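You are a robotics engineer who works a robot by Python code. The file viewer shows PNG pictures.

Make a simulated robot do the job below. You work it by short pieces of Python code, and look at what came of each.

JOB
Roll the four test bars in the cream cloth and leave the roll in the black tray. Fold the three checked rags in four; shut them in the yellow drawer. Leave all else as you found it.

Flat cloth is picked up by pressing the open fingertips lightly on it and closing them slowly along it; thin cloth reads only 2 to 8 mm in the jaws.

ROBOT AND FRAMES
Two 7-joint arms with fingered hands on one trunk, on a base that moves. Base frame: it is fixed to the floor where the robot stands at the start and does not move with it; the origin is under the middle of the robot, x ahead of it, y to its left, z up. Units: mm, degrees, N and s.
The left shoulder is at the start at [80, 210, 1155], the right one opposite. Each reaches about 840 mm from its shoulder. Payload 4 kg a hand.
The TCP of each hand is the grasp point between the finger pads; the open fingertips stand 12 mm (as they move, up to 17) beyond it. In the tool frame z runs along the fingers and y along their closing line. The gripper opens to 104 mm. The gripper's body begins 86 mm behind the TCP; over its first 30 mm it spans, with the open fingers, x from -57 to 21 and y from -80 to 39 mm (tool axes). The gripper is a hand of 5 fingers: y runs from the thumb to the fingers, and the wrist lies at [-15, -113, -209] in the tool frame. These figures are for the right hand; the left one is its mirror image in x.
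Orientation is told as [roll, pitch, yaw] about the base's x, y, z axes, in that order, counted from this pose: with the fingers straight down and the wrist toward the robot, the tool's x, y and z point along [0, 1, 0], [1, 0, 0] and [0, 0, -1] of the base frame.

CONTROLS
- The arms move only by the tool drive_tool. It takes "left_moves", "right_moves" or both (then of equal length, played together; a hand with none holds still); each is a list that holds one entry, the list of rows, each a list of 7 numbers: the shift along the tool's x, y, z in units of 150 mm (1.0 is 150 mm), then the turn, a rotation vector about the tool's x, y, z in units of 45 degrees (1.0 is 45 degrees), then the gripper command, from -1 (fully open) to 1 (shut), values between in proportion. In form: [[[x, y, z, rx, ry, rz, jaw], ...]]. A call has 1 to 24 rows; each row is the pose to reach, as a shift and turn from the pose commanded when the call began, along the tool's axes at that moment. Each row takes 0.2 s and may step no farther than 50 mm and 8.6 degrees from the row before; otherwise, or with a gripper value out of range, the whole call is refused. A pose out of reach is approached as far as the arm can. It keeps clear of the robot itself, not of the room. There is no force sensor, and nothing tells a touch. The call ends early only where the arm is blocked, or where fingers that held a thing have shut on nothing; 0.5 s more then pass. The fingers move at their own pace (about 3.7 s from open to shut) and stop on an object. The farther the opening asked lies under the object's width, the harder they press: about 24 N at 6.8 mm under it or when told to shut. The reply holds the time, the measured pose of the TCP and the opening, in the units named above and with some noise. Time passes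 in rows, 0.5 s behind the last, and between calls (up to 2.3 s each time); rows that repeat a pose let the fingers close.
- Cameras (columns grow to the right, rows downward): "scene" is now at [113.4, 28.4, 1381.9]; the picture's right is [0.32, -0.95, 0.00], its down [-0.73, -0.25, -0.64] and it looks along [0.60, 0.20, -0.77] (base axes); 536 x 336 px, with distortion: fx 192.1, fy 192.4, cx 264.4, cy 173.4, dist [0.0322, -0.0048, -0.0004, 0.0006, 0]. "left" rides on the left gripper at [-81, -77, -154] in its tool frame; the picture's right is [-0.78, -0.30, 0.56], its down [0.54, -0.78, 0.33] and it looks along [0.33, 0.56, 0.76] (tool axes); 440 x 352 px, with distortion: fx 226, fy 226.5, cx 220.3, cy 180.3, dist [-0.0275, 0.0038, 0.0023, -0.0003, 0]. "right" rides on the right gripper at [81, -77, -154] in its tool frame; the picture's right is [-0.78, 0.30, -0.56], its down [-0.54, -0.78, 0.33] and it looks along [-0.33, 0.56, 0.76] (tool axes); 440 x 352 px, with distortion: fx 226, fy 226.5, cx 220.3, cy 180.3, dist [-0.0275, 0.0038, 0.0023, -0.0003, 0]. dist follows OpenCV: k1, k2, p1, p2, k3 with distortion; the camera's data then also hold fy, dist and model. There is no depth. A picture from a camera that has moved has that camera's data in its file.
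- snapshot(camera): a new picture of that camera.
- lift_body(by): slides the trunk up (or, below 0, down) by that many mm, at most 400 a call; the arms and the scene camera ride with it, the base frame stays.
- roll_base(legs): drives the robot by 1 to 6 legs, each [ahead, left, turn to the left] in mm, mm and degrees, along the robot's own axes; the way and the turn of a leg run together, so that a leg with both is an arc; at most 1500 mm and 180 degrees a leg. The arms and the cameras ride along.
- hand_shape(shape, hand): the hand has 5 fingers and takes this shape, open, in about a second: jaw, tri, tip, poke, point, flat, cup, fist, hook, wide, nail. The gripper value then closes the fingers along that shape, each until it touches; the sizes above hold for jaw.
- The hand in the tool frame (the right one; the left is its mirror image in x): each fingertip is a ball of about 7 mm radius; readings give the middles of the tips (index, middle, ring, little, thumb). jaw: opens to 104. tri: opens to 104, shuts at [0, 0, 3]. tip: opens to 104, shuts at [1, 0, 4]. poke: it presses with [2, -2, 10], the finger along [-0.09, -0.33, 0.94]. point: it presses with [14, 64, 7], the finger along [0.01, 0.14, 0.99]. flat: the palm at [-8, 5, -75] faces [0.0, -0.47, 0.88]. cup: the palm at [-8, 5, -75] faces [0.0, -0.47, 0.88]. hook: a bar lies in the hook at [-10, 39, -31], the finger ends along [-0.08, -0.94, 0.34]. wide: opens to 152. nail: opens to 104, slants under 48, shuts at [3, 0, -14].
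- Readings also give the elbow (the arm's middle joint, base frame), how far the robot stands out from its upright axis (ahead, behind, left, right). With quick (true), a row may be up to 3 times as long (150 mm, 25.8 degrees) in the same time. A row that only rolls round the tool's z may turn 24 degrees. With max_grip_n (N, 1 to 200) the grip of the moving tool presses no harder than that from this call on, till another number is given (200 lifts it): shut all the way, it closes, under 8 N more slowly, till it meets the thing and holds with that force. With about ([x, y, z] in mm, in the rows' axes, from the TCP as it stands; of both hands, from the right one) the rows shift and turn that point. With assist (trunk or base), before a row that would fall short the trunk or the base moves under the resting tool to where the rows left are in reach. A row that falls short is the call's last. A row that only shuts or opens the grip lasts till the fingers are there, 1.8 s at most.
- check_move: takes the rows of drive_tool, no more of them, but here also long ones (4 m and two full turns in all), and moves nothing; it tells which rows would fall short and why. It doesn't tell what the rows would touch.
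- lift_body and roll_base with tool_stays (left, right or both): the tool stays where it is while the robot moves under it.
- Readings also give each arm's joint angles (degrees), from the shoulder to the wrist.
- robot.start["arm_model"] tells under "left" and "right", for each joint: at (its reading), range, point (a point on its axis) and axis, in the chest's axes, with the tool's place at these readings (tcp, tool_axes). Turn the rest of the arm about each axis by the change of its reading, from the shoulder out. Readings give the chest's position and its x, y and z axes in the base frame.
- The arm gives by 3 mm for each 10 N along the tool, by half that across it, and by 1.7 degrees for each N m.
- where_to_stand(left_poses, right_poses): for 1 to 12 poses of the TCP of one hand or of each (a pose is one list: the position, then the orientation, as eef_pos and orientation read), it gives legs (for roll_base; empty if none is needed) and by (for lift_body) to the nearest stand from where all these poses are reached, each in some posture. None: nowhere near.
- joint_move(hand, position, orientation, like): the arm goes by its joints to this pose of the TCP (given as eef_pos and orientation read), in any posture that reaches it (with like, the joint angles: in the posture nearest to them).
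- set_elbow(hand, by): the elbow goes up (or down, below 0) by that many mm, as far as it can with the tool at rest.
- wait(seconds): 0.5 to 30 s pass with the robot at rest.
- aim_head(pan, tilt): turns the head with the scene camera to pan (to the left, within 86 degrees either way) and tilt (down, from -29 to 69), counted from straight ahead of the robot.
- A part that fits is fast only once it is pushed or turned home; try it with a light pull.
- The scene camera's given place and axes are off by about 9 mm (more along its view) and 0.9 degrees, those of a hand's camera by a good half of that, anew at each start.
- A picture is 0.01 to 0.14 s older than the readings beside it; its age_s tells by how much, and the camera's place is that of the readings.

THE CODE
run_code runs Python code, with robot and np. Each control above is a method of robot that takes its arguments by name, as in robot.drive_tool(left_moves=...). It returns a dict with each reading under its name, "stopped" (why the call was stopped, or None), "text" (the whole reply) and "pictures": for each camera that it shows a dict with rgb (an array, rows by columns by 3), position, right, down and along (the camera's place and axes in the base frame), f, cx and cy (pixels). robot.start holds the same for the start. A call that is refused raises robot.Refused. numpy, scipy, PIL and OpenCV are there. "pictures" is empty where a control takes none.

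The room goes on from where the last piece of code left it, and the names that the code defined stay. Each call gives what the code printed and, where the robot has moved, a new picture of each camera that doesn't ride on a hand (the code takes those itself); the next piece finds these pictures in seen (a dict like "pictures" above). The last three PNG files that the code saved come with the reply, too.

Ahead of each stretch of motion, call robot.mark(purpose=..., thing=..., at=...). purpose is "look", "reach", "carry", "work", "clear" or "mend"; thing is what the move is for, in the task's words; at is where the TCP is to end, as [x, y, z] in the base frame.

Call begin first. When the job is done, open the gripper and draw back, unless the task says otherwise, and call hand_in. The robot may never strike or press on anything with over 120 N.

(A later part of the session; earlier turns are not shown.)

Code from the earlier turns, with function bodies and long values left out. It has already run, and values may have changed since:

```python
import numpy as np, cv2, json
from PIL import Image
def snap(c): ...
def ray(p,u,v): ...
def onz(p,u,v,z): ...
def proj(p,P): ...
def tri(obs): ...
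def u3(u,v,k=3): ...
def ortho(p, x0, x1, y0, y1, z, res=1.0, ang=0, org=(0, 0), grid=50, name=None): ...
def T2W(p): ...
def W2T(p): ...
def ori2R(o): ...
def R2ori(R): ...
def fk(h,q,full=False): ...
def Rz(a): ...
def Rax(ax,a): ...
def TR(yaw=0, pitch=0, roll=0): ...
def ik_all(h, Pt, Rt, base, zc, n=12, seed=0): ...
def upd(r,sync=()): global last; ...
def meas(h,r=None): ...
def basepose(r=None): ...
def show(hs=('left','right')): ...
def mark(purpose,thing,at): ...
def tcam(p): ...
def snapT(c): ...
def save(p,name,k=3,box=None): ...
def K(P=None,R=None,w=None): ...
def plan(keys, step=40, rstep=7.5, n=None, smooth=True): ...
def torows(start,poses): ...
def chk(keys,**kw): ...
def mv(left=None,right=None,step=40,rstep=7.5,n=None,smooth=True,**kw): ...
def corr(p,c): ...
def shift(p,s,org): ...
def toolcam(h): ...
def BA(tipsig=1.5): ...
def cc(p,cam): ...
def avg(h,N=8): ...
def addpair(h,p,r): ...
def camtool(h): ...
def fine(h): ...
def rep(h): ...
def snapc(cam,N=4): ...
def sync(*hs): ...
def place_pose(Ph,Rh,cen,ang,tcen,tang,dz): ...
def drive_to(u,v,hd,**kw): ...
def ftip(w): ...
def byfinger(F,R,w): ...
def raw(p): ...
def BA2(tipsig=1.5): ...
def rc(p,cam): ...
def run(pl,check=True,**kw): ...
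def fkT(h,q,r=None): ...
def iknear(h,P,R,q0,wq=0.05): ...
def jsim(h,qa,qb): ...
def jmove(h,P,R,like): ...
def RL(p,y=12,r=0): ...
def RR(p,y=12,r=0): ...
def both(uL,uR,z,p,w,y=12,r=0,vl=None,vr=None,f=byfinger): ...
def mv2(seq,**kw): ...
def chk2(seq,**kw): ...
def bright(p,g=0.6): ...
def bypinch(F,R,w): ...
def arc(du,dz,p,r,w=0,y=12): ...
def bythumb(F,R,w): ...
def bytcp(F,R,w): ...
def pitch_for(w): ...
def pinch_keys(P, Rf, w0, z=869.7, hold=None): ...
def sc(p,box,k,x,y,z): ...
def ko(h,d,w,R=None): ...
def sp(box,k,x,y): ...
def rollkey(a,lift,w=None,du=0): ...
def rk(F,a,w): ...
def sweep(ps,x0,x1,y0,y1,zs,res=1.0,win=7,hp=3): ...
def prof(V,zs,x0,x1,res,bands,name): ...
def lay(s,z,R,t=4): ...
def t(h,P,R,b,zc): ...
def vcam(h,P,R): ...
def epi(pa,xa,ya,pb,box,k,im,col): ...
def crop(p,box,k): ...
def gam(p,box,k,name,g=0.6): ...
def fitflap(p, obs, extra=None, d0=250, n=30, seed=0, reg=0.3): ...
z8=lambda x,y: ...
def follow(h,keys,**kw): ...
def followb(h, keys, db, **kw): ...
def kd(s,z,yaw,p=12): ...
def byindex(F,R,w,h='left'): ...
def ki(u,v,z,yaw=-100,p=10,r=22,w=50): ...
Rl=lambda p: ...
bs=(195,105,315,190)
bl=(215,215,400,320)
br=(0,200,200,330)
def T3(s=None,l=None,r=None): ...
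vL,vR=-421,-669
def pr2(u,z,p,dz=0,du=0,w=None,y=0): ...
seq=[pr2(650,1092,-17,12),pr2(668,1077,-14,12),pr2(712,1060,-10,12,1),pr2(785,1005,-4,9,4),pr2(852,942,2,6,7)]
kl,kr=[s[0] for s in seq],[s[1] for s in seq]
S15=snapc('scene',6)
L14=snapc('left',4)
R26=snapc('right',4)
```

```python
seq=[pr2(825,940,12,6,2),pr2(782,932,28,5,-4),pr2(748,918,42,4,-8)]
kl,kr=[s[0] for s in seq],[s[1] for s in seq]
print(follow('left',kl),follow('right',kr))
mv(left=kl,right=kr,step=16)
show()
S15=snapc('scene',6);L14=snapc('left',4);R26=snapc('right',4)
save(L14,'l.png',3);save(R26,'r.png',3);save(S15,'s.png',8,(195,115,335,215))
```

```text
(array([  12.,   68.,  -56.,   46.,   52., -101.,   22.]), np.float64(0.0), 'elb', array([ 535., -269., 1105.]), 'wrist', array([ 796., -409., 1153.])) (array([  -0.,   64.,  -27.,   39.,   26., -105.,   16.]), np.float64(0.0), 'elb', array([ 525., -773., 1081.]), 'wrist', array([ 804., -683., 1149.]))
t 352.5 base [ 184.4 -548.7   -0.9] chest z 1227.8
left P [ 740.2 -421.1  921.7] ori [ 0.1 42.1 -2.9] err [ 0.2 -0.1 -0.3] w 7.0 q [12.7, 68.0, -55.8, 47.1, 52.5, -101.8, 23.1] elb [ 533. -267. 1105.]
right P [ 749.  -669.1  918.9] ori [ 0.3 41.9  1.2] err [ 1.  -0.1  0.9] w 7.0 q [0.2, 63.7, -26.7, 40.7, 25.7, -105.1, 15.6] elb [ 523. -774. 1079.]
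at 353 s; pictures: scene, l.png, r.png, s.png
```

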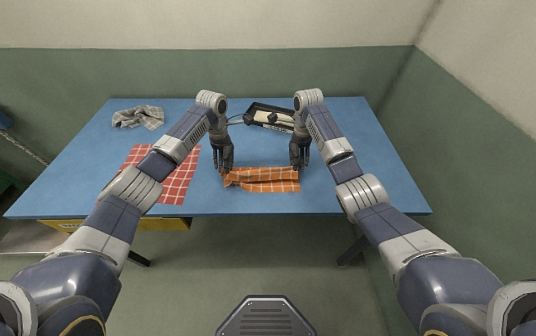

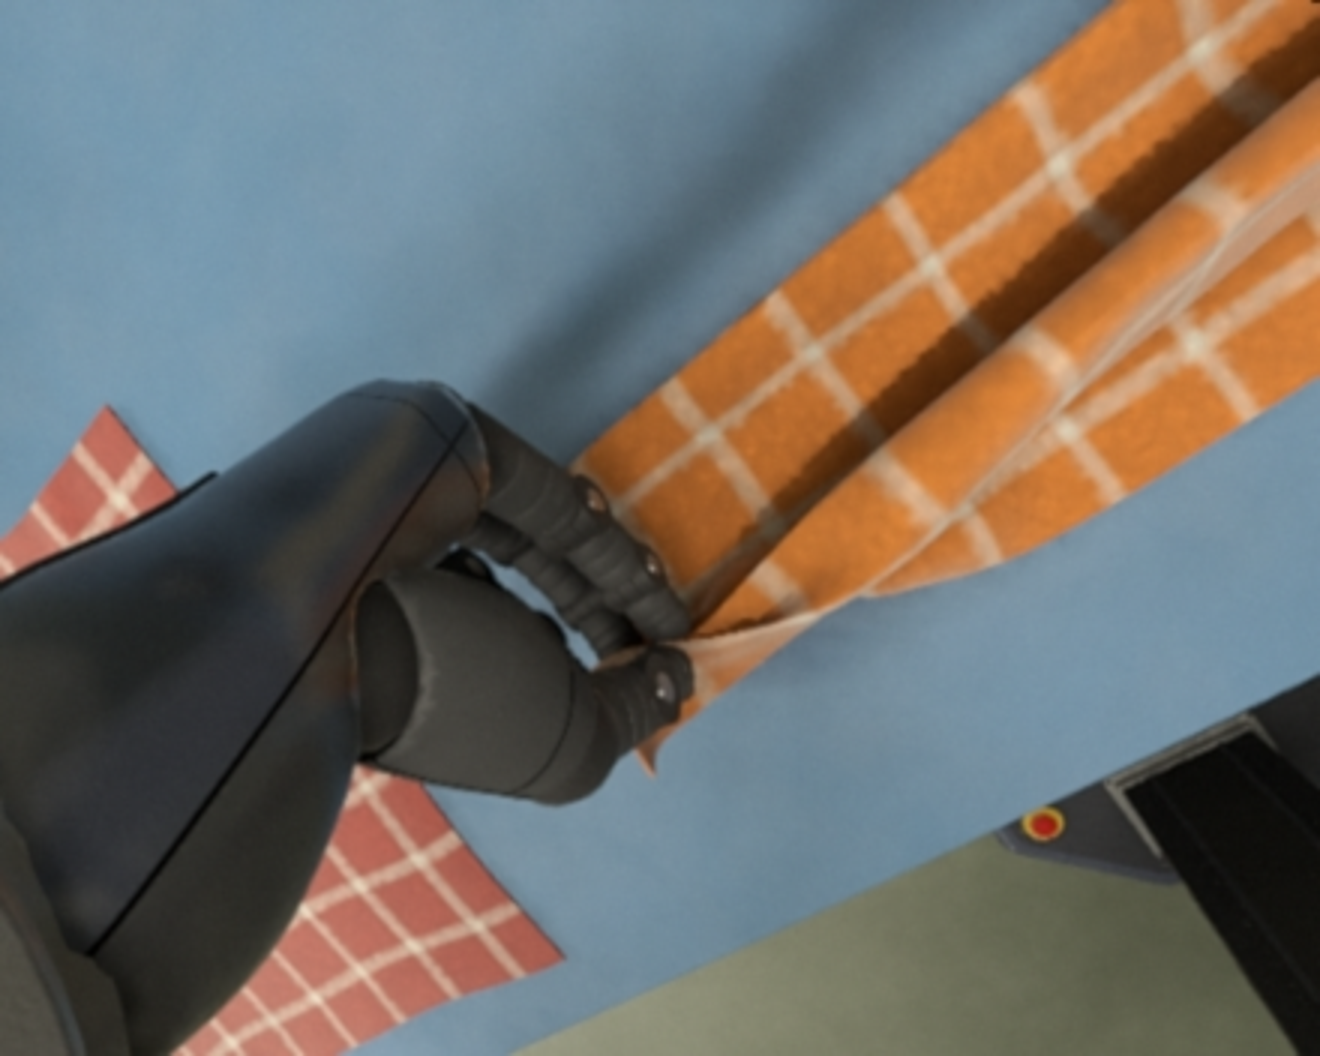

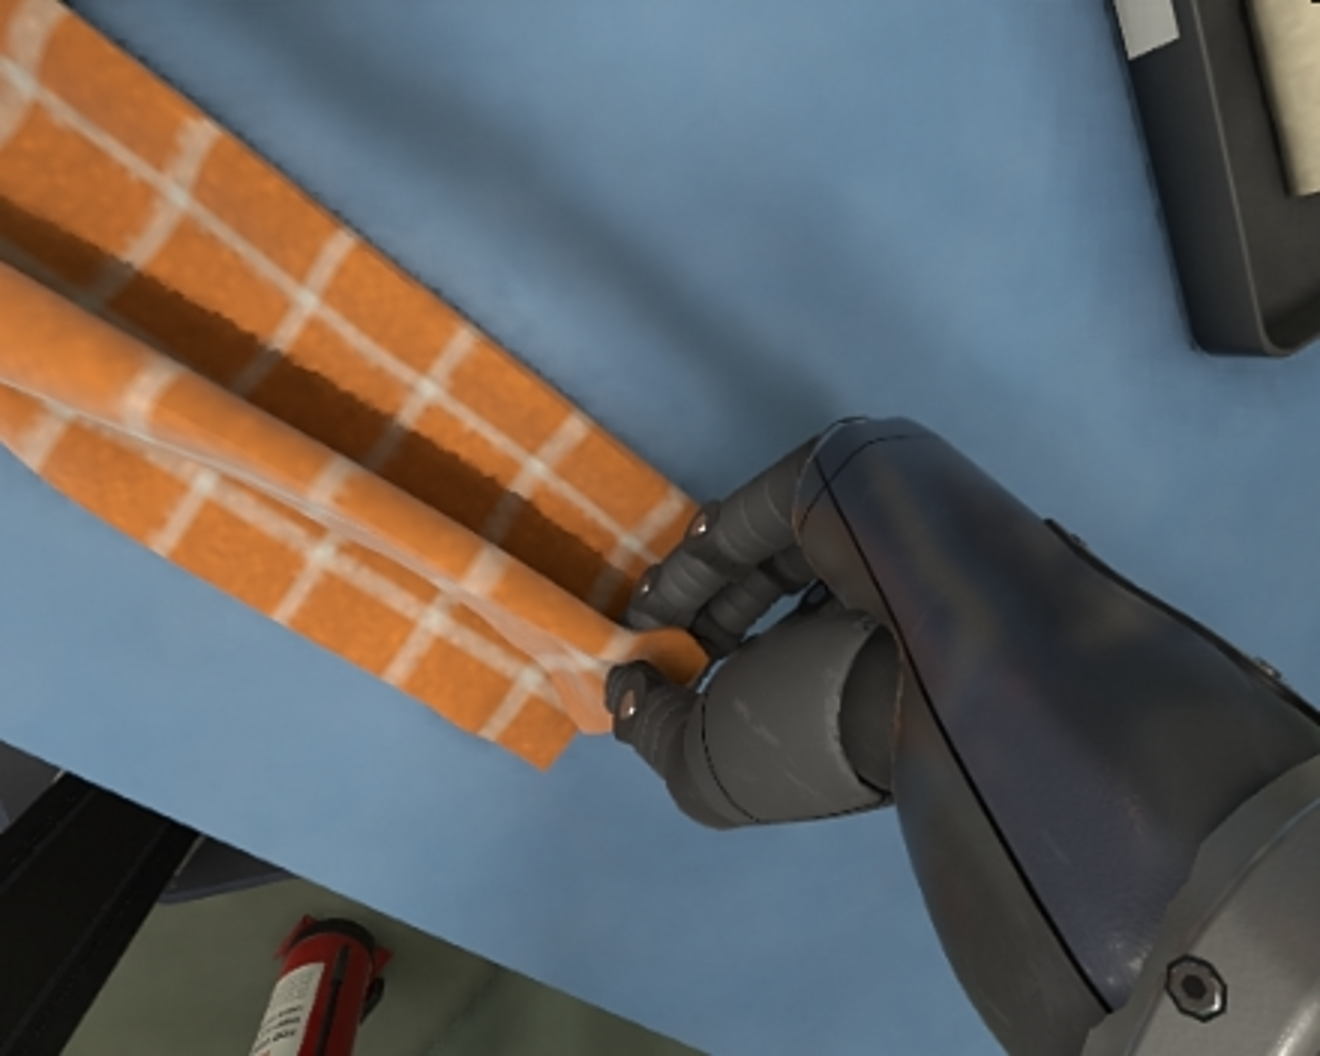

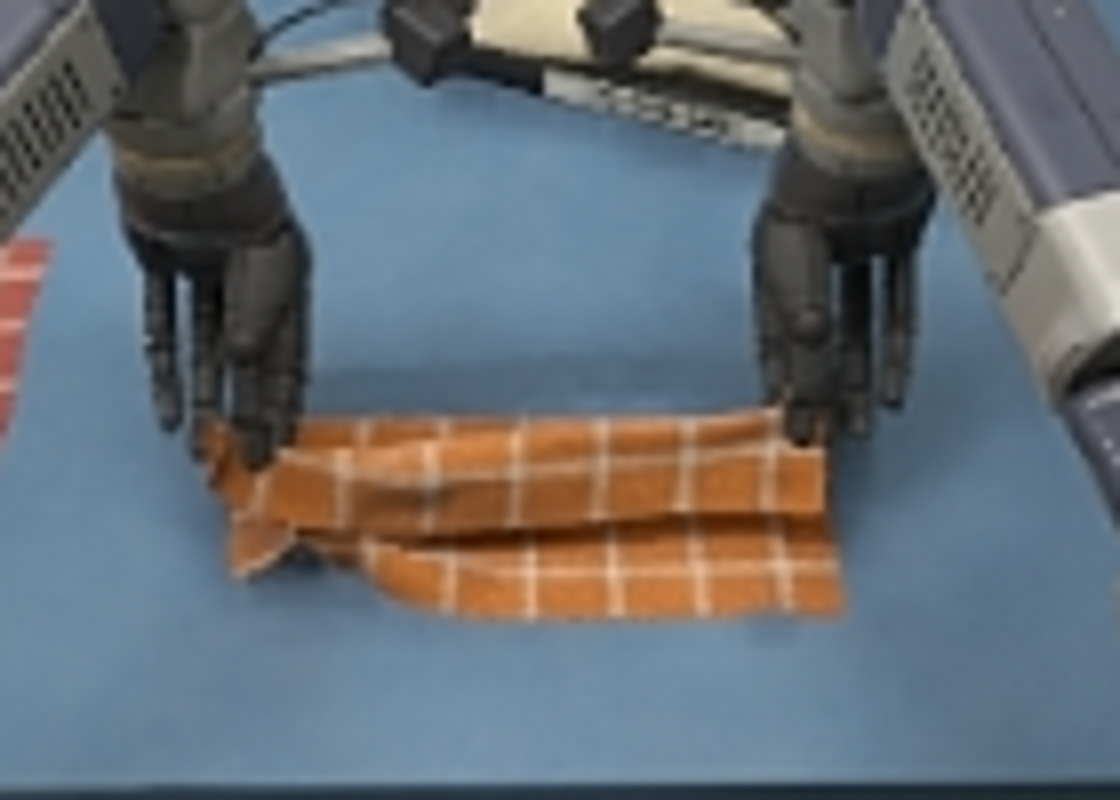

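```python
bs=(195,115,335,215)
def T3(s=None,l=None,r=None):
    o=[]
    if s:o.append((S15,*sp(bs,8,*s)))
    if l:o.append((L14,*u3(*l)))
    if r:o.append((R26,*u3(*r)))
    return tri(o)
print('edge r1',T3((770,512),None,(548,675)));print('edge R',T3((822,512),None,(585,733)));print('s30 r1',T3((772,452),None,(575,660)))
print('edge r2',T3((688,512),None,(440,588)));print('edge mid',T3((516,527),(1215,275),(122,440)));print('s30 mid',T3((520,470),(1228,228),(135,425)))
print('edge l2',T3((345,530),(812,625)));print('edge l1',T3((255,512),(703,703)));print('tip L',T3((215,488),(655,775)))
Image.fromarray(np.hstack([ortho(p,660,860,-720,-370,866,0.5,grid=20) for p in (L14,R26)])).save('o.png')
```

```text
edge r1 (array([ 724.3, -655.5,  885.9]), [1.6, 1.6])
edge R (array([ 717.4, -676.1,  893.6]), [0.1, 0.1])
s30 r1 (array([ 740.7, -653.6,  908.9]), [0.6, 0.6])
edge r2 (array([ 728.2, -615.6,  881. ]), [0.8, 0.8])
edge mid (array([ 725.1, -548. ,  907.4]), [21.9, 28.6, 13.8])
s30 mid (array([ 737.7, -550.2,  927.7]), [19.0, 23.3, 9.1])
edge l2 (array([ 714.5, -455.3,  891.7]), [2.4, 2.4])
edge l1 (array([ 716.9, -416.7,  903.9]), [1.7, 1.7])
tip L (array([ 714.5, -402.7,  925.9]), [2.2, 2.2])
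at 353 s; pictures: o.png
```

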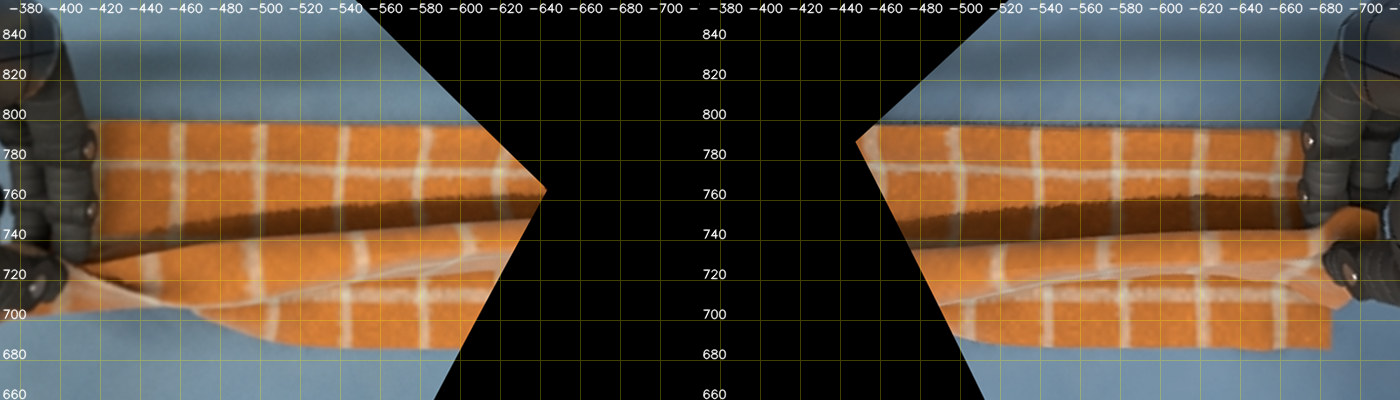

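```python
seq=[pr2(800,912,30,3,-5),pr2(862,897,18,3,-5),pr2(815,906,36,2,-7),pr2(757,906,48,0,-9),pr2(761,895,38,2,-9),pr2(772,879,14,6,-10)]
kl,kr=[s[0] for s in seq],[s[1] for s in seq]
print(follow('left',kl[:4]),follow('right',kr[:4]))
mv(left=kl,right=kr,step=[26,26,22,18,8,8],rstep=8)
show()
S15=snapc('scene',6);L14=snapc('left',4);R26=snapc('right',4)
save(L14,'l.png',3);save(R26,'r.png',3);Image.fromarray(np.hstack([ortho(p,660,860,-720,-370,866,0.5,grid=20) for p in (L14,R26,S15)])).save('o.png')
```

```text
(array([   6.,   71.,  -54.,   29.,   53., -100.,   16.]), np.float64(0.0), 'elb', array([ 548., -301., 1121.]), 'wrist', array([ 828., -410., 1130.])) (array([  -5.,   72.,  -25.,   18.,   26., -100.,   11.]), np.float64(0.0), 'elb', array([ 544., -750., 1119.]), 'wrist', array([ 837., -683., 1130.]))
t 356.9 base [ 184.3 -548.7   -0.9] chest z 1228.9
left P [ 761.8 -420.5  884.3] ori [-0.1 13.9 -3.1] err [-0.2  0.5 -0.7] w 7.0 q [26.6, 53.0, -62.4, 75.2, 34.1, -82.1, 31.8] elb [ 471. -222. 1041.]
right P [ 772.3 -669.   879.1] ori [-0.2 13.9  1. ] err [0.3 0.  0.1] w 7.0 q [8.0, 44.2, -32.2, 69.8, 14.3, -86.1, 20.7] elb [ 454. -800. 1002.]
at 357 s; pictures: scene, l.png, r.png
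```

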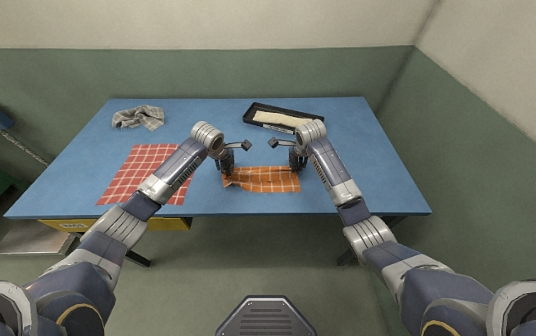

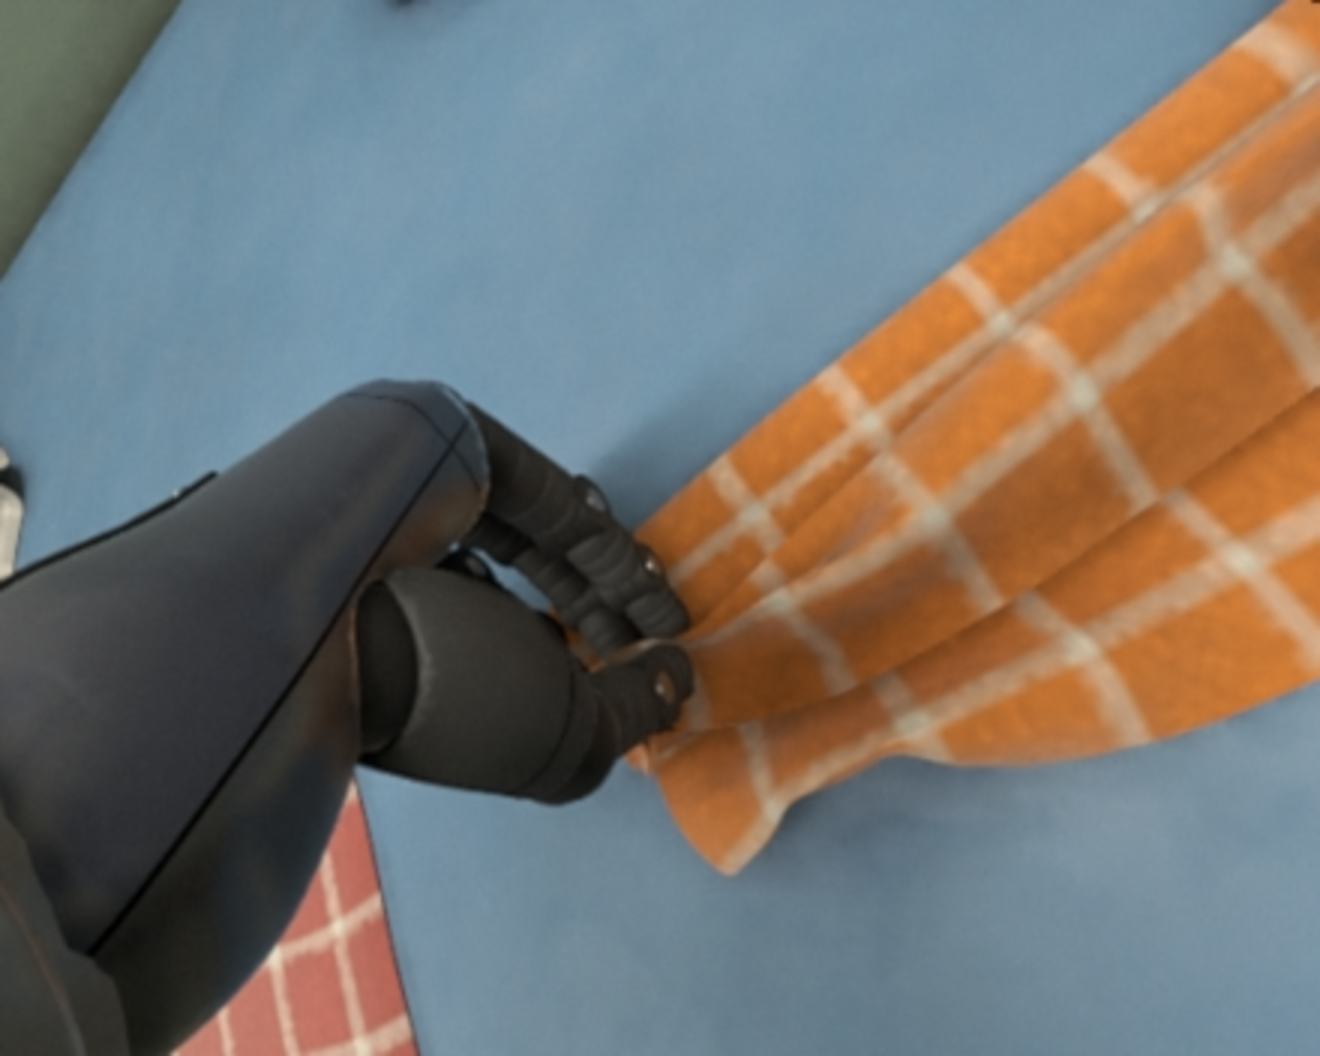

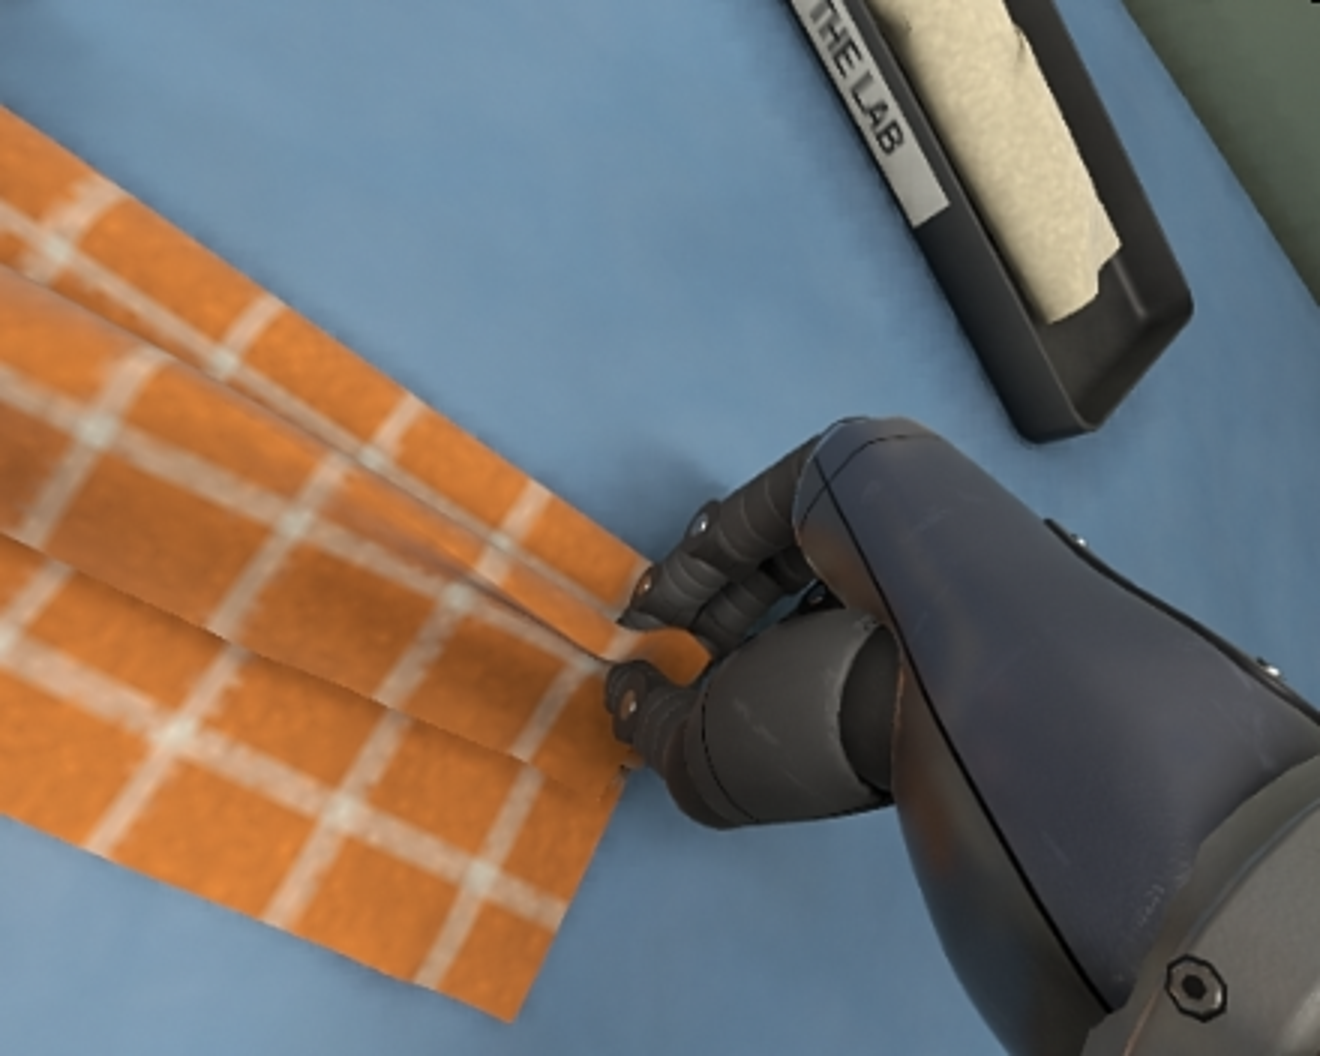

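```python
Image.fromarray(np.vstack([ortho(p,670,850,-720,-370,865,0.4,grid=20) for p in (L14,R26,S15)])).save('o.png')
```

```text
at 357 s; pictures: o.png
```

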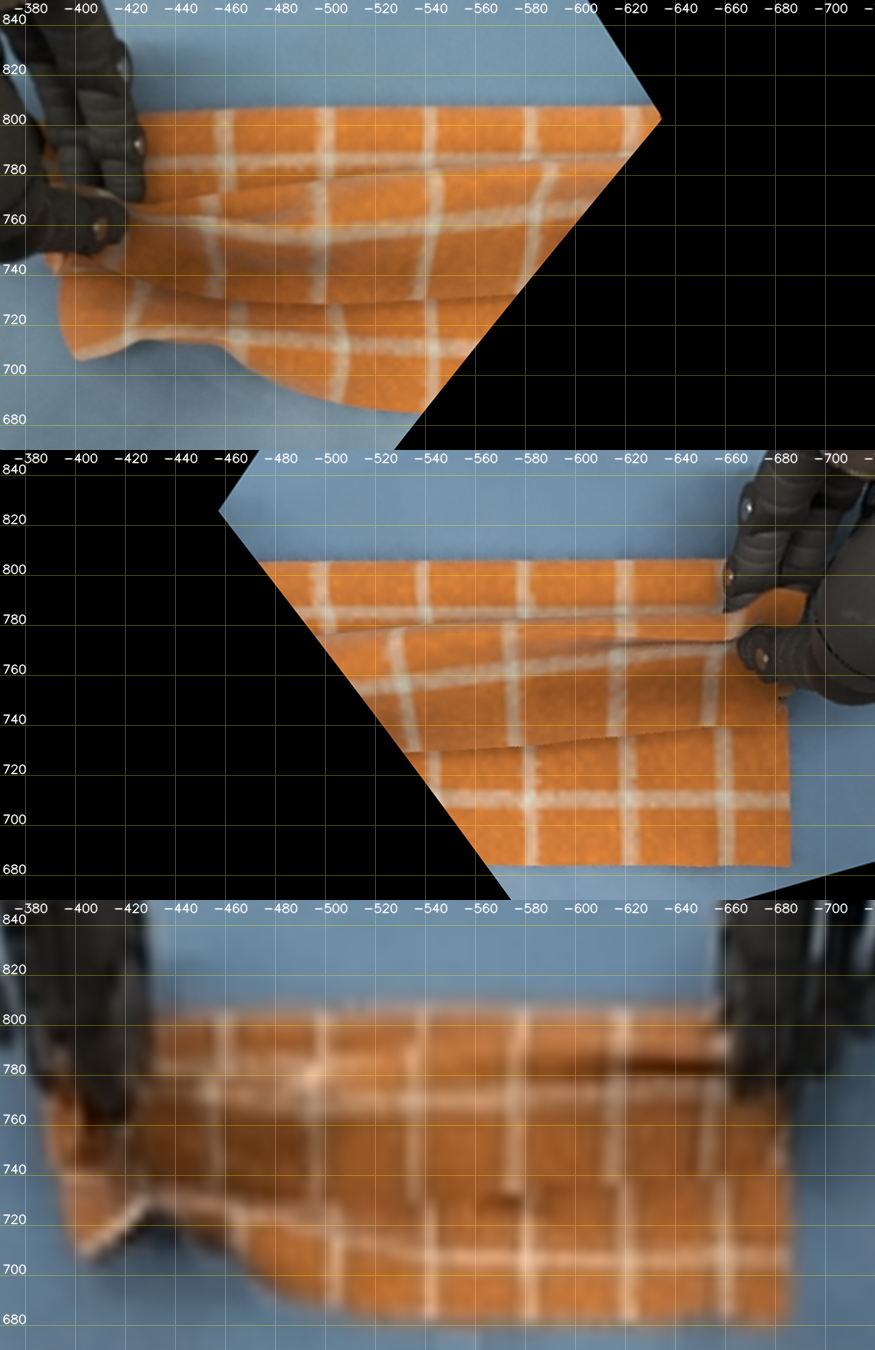

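```python
mark('work','fold the orange rag',(625,-545,875))
seq=[pr2(770,874.5,8,-0.5,-10),pr2(622,874.5,8,-0.5,-10)]
kl,kr=[s[0] for s in seq],[s[1] for s in seq]
print(follow('left',kl),follow('right',kr))
mv(left=kl[:1],right=kr[:1],step=4);rep('left');rep('right')
mv(left=kl[1:],right=kr[1:],step=16);rep('left');rep('right')
S15=snapc('scene',6);L14=snapc('left',4);R26=snapc('right',4)
save(L14,'l.png',3);save(R26,'r.png',3);save(S15,'s.png',8,(195,150,335,250))
```

```text
(array([ 55.,  30., -85., 113.,  14., -89.,  37.]), np.float64(0.0), 'elb', array([ 339., -209.,  968.]), 'wrist', array([ 530., -402., 1097.])) (array([ 17.,  13., -38., 109.,  -1., -92.,  19.]), np.float64(0.0), 'elb', array([ 309., -788.,  933.]), 'wrist', array([ 539., -685., 1098.]))
left P [ 760.7 -420.5  874.8] err [0.7 0.5 0.8] roterr [ 0.1  0.1 -0.1] w 7.0 tipz [869.7 870.3 873.6 885.9 874. ] tips [[-5, 10, 4], [11, 10, 3], [26, 6, 0], [42, 8, -12], [-1, -5, 2]] chest 1228.1 t 358.0
right P [ 770.2 -668.7  875. ] err [0.2 0.3 0.5] roterr [0.1 0.1 0. ] w 7.0 tipz [869.  872.  874.5 885.7 875.6] tips [[5, 10, 5], [-11, 8, 2], [-27, 5, 0], [-42, 8, -12], [2, -4, 0]] chest 1228.1 t 358.0
left P [ 612.7 -421.   874.9] err [ 0.7 -0.   0.9] roterr [-0.  0. -0.] w 7.0 tipz [869.9 870.4 873.7 885.9 874.1] tips [[-5, 10, 4], [11, 10, 3], [26, 6, 0], [42, 8, -12], [-1, -5, 2]] chest 1228.4 t 360.6
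right P [ 621.9 -669.1  874.6] err [-0.1 -0.1  0.1] roterr [0.1 0.2 0. ] w 7.0 tipz [868.6 871.6 874.1 885.3 875.2] tips [[5, 10, 5], [-11, 8, 2], [-27, 5, 0], [-42, 8, -12], [2, -4, 0]] chest 1228.4 t 360.6
at 362 s; pictures: scene, l.png, r.png, s.png
```

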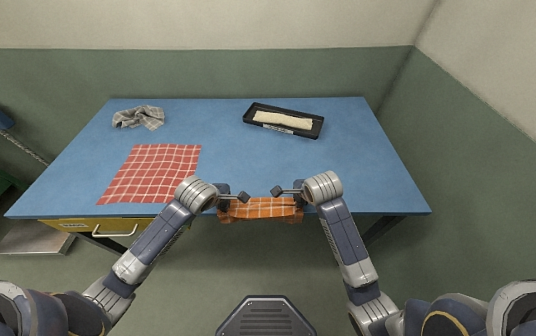

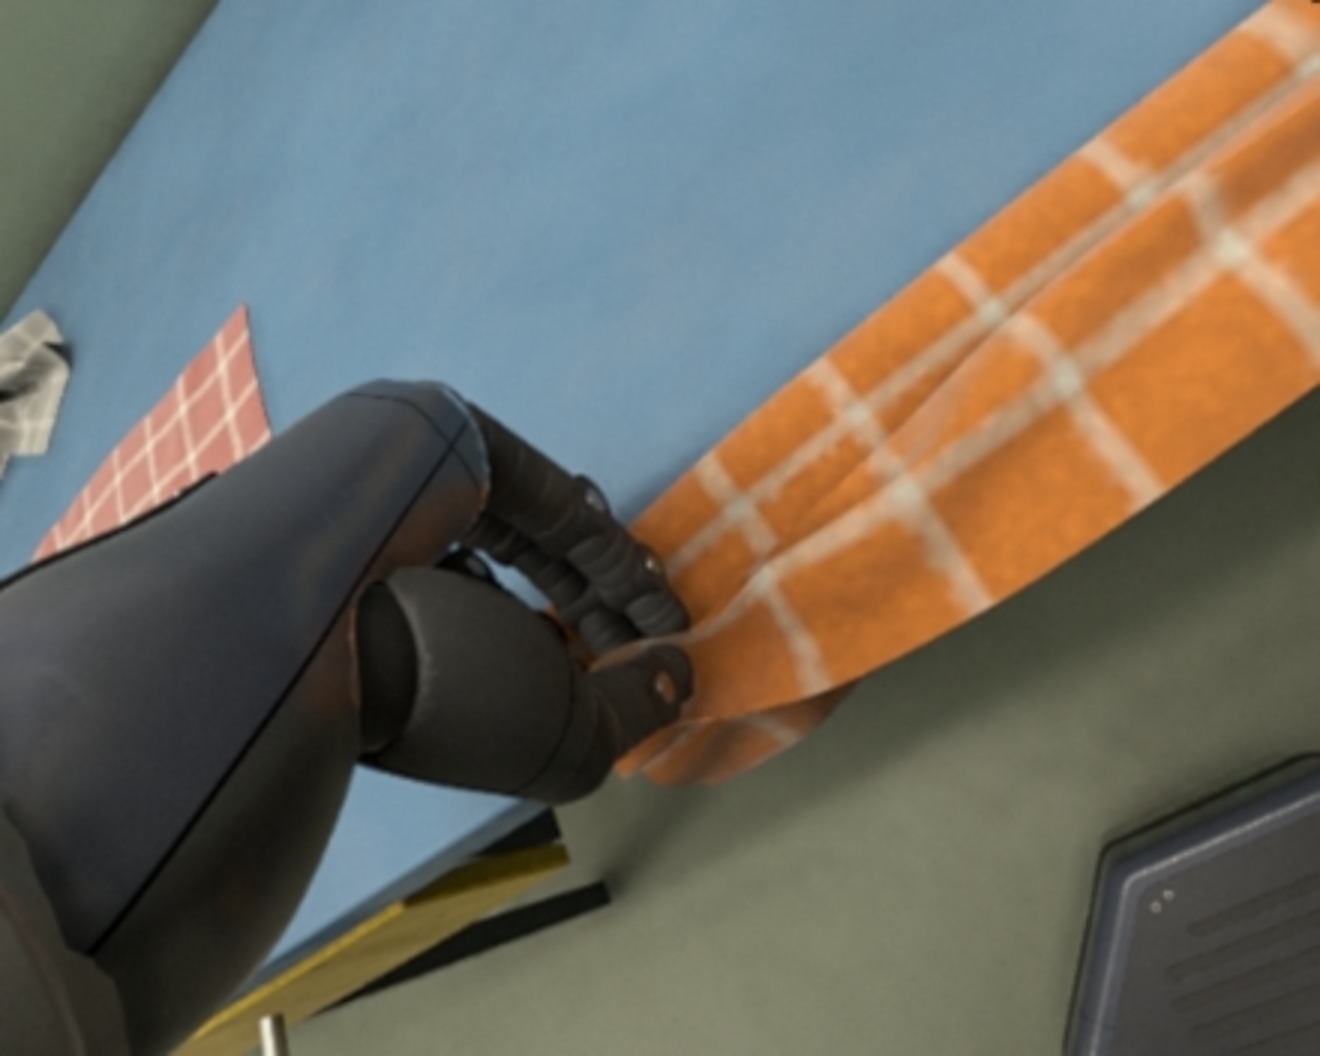

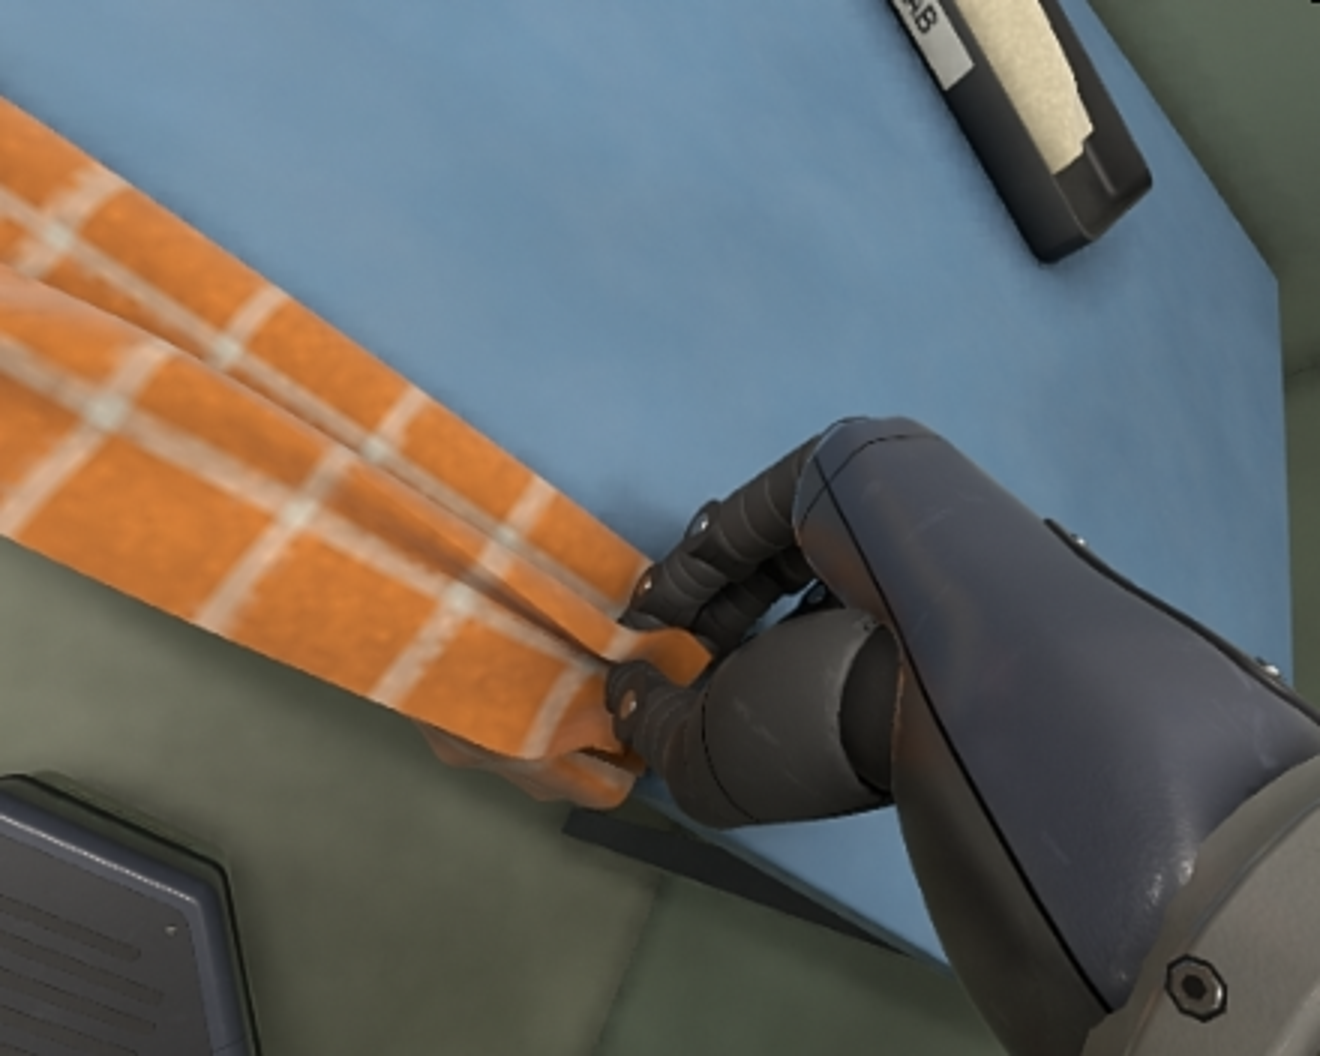

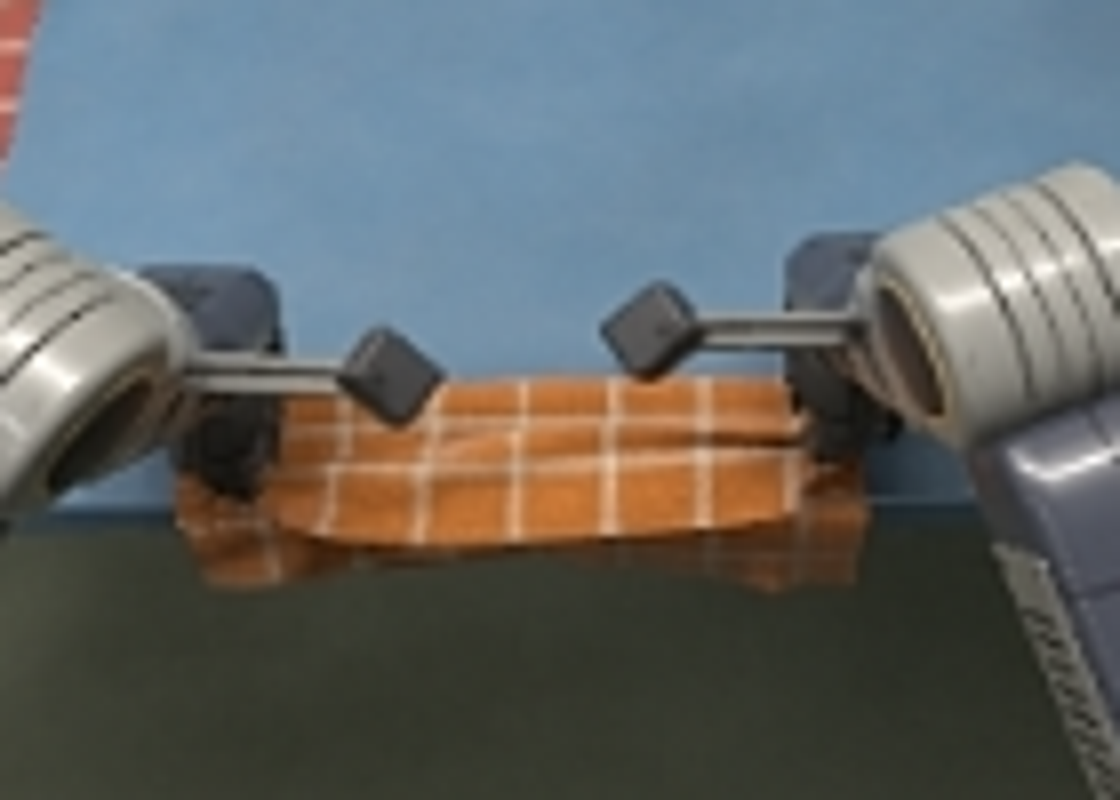

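```python
S15=snapc('scene',20);L14=snapc('left',10)
bs=(212,205,310,230);bl=(195,220,300,275)
gam(S15,bs,14,'s.png',0.55);gam(L14,bl,12,'l.png',0.6)
for z in (830,815,800): print(z,sc(S15,(195,150,335,250),8,215,588,z),sc(S15,(195,150,335,250),8,852,583,z),onz(L14,*u3(665,786),z).round())
```

```text
830 [ 578. -403.  830.] [ 575. -680.  830.] [ 591. -383.  830.]
815 [ 585. -399.  815.] [ 581. -683.  815.] [ 594. -375.  815.]
800 [ 592. -396.  800.] [ 588. -686.  800.] [ 597. -367.  800.]
at 362 s; pictures: s.png, l.png
```

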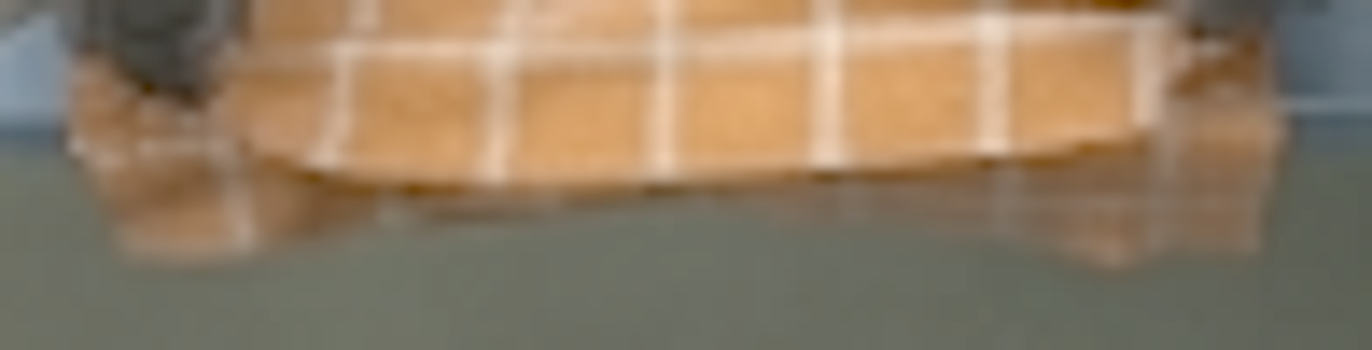

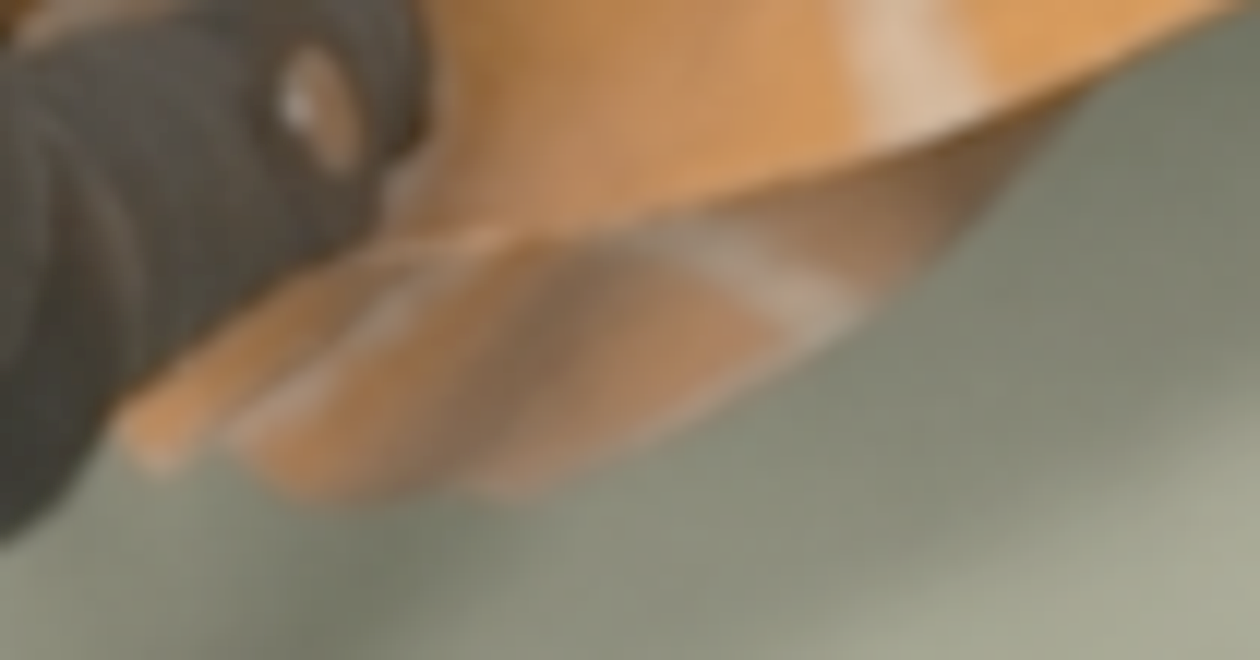

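```python
import inspect
show()
```

```text
t 360.6 base [ 184.3 -548.7   -0.9] chest z 1228.4
left P [ 612.1 -421.1  874.6] ori [-0.1  8.  -3. ] err [ 0.1 -0.1  0.6] w 7.0 q [54.9, 29.9, -84.5, 113.2, 14.2, -89.7, 36.7] elb [ 338. -208.  967.]
right P [ 622.5 -669.2  874.7] ori [0.1 8.2 1.1] err [ 0.5 -0.2  0.2] w 7.0 q [17.5, 13.3, -37.6, 109.4, -1.1, -92.5, 19.1] elb [ 309. -788.  933.]
at 362 s; pictures: none, as the robot has not moved
```

```python
ps=snapc('scene');pl=snapc('left');pr_=snapc('right')
save(ps,'a.png',3);save(pl,'b.png',2);save(pr_,'c.png',2)
```

```text
at 362 s; pictures: a.png, b.png, c.png
```

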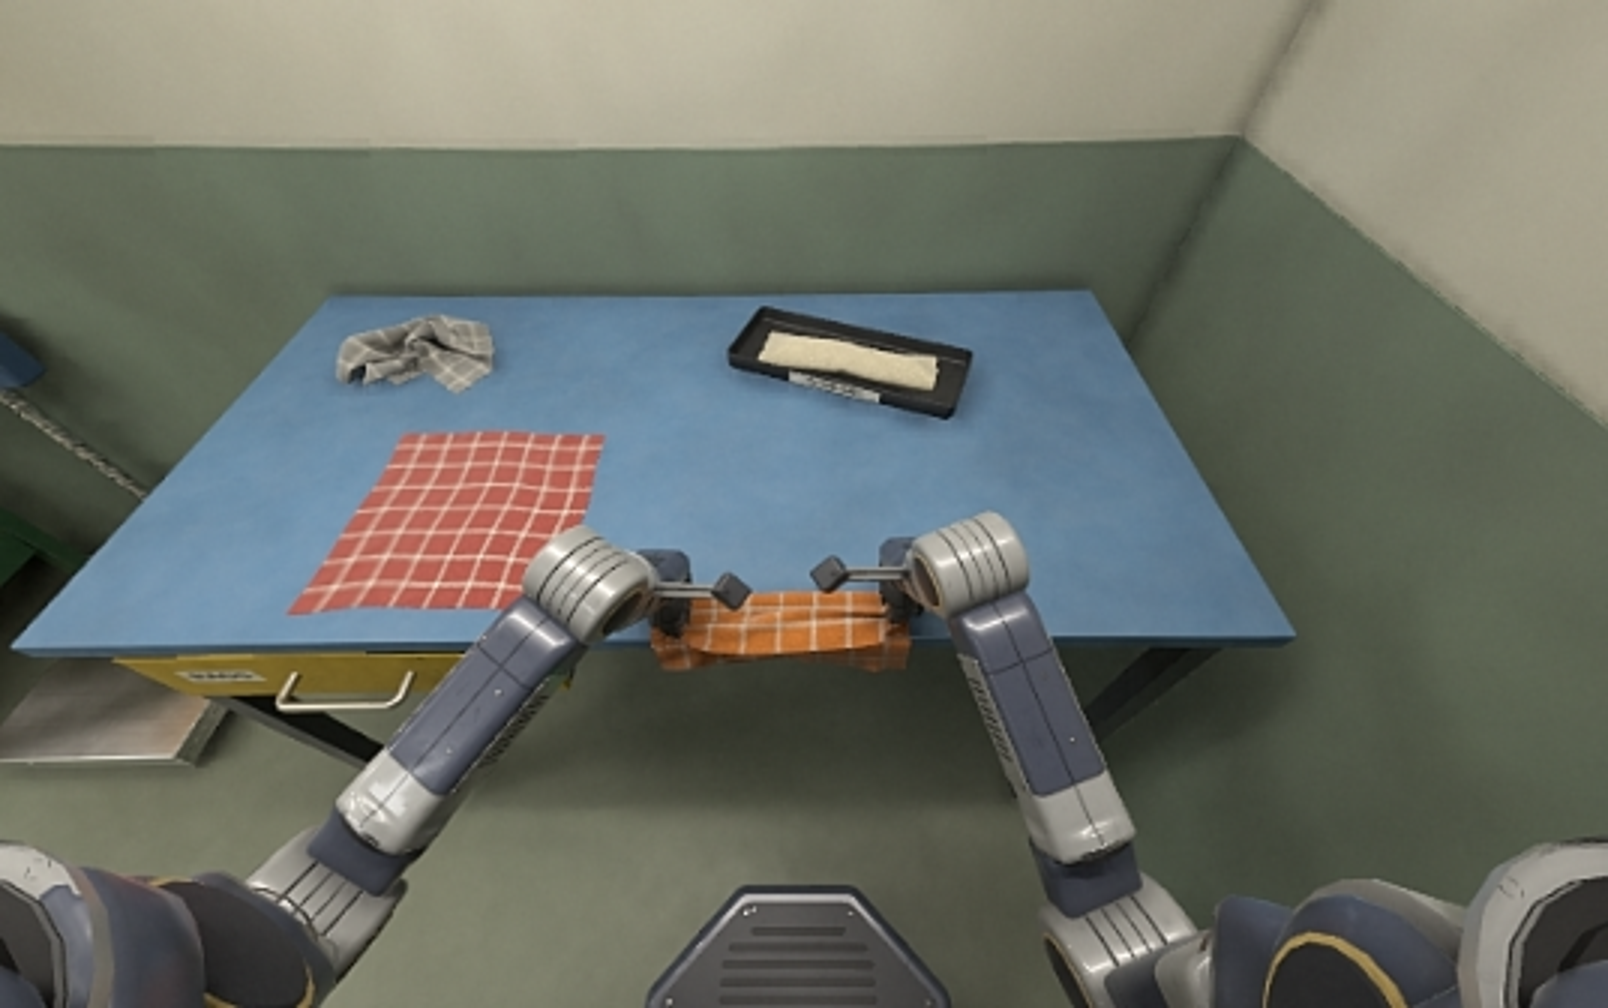

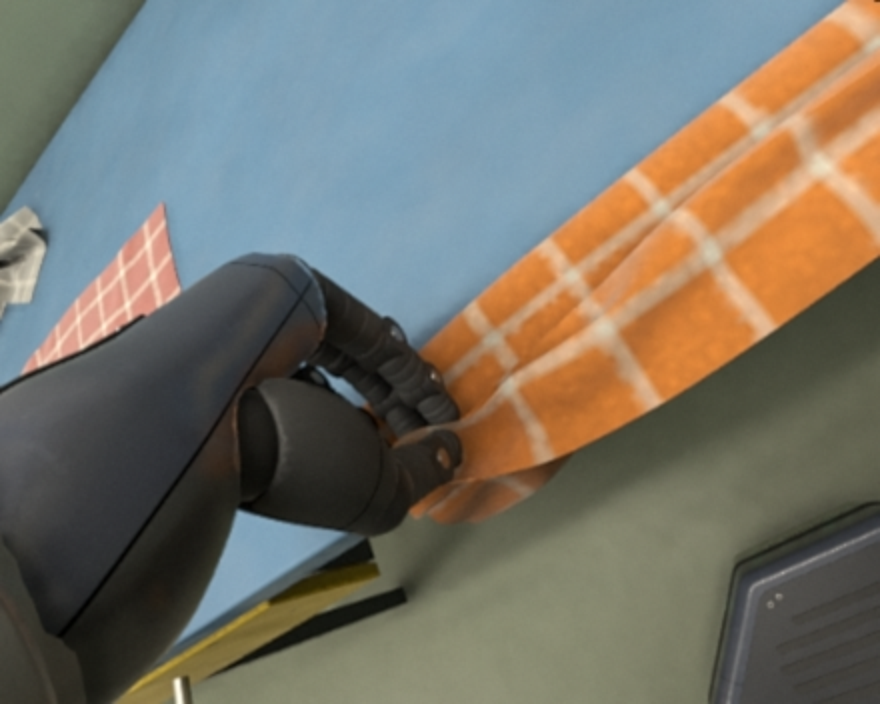

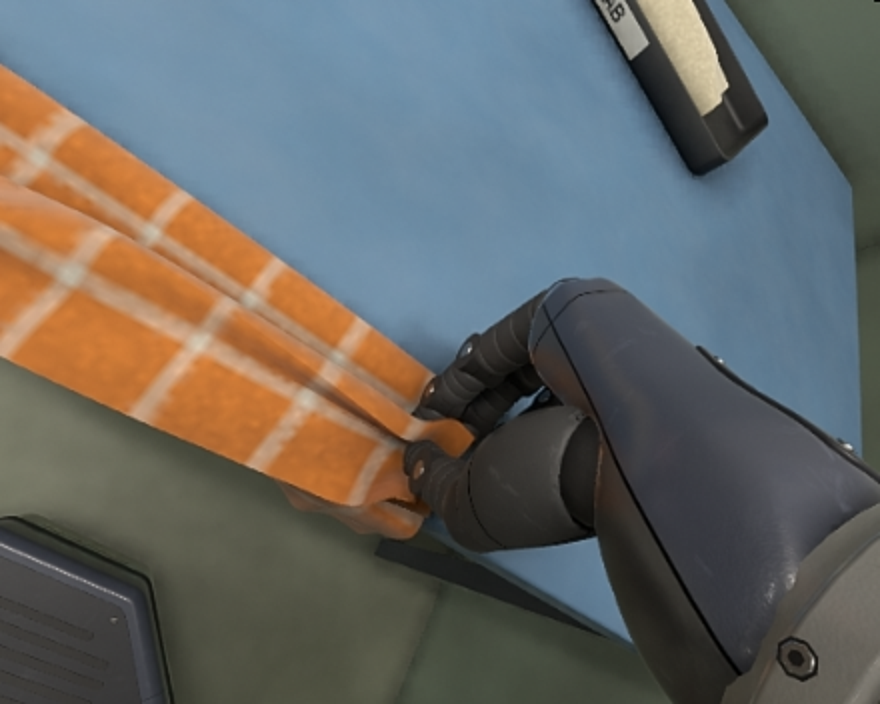

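```python
ks=[pr2(632,925,8,du=-10),pr2(715,972,4,du=-10),pr2(818,938,0,du=-10)]
L=[k[0] for k in ks];R_=[k[1] for k in ks]
print(follow('left',L+[pr2(885,905,0,du=-10)[0]]));print(follow('right',R_+[pr2(885,905,0,du=-10)[1]]))
mark('mend','orange checked rag: draw out the pleat and the tucked corner',[818,vR,938])
mv(left=L,right=R_,step=26)
show()
ps=snapc('scene');pl=snapc('left');pr_=snapc('right')
gam(ps,(170,130,350,250),8,'a.png',0.75);save(pl,'b.png',2);save(pr_,'c.png',2)
```

```text
(array([ 18.,  60., -58.,  56.,  31., -62.,  28.]), np.float64(0.0), 'elb', array([ 507., -248., 1071.]), 'wrist', array([ 763., -400., 1114.]))
(array([  3.,  55., -29.,  50.,  12., -65.,  19.]), np.float64(0.0), 'elb', array([ 497., -785., 1043.]), 'wrist', array([ 772., -686., 1114.]))
t 365.7 base [ 184.4 -548.7   -0.9] chest z 1228.7
left P [ 808.9 -420.4  937.6] ori [-0.1  0.2 -3.1] err [ 0.9  0.6 -0.4] w 7.0 q [27.0, 54.9, -60.0, 79.2, 27.8, -75.8, 33.1] elb [ 475. -218. 1048.]
right P [ 818.9 -668.5  938.1] ori [0.  0.1 1.1] err [0.9 0.5 0.1] w 7.0 q [7.9, 46.3, -30.6, 74.3, 10.2, -79.8, 21.0] elb [ 462. -801. 1009.]
at 366 s; pictures: scene, a.png, b.png, c.png
```

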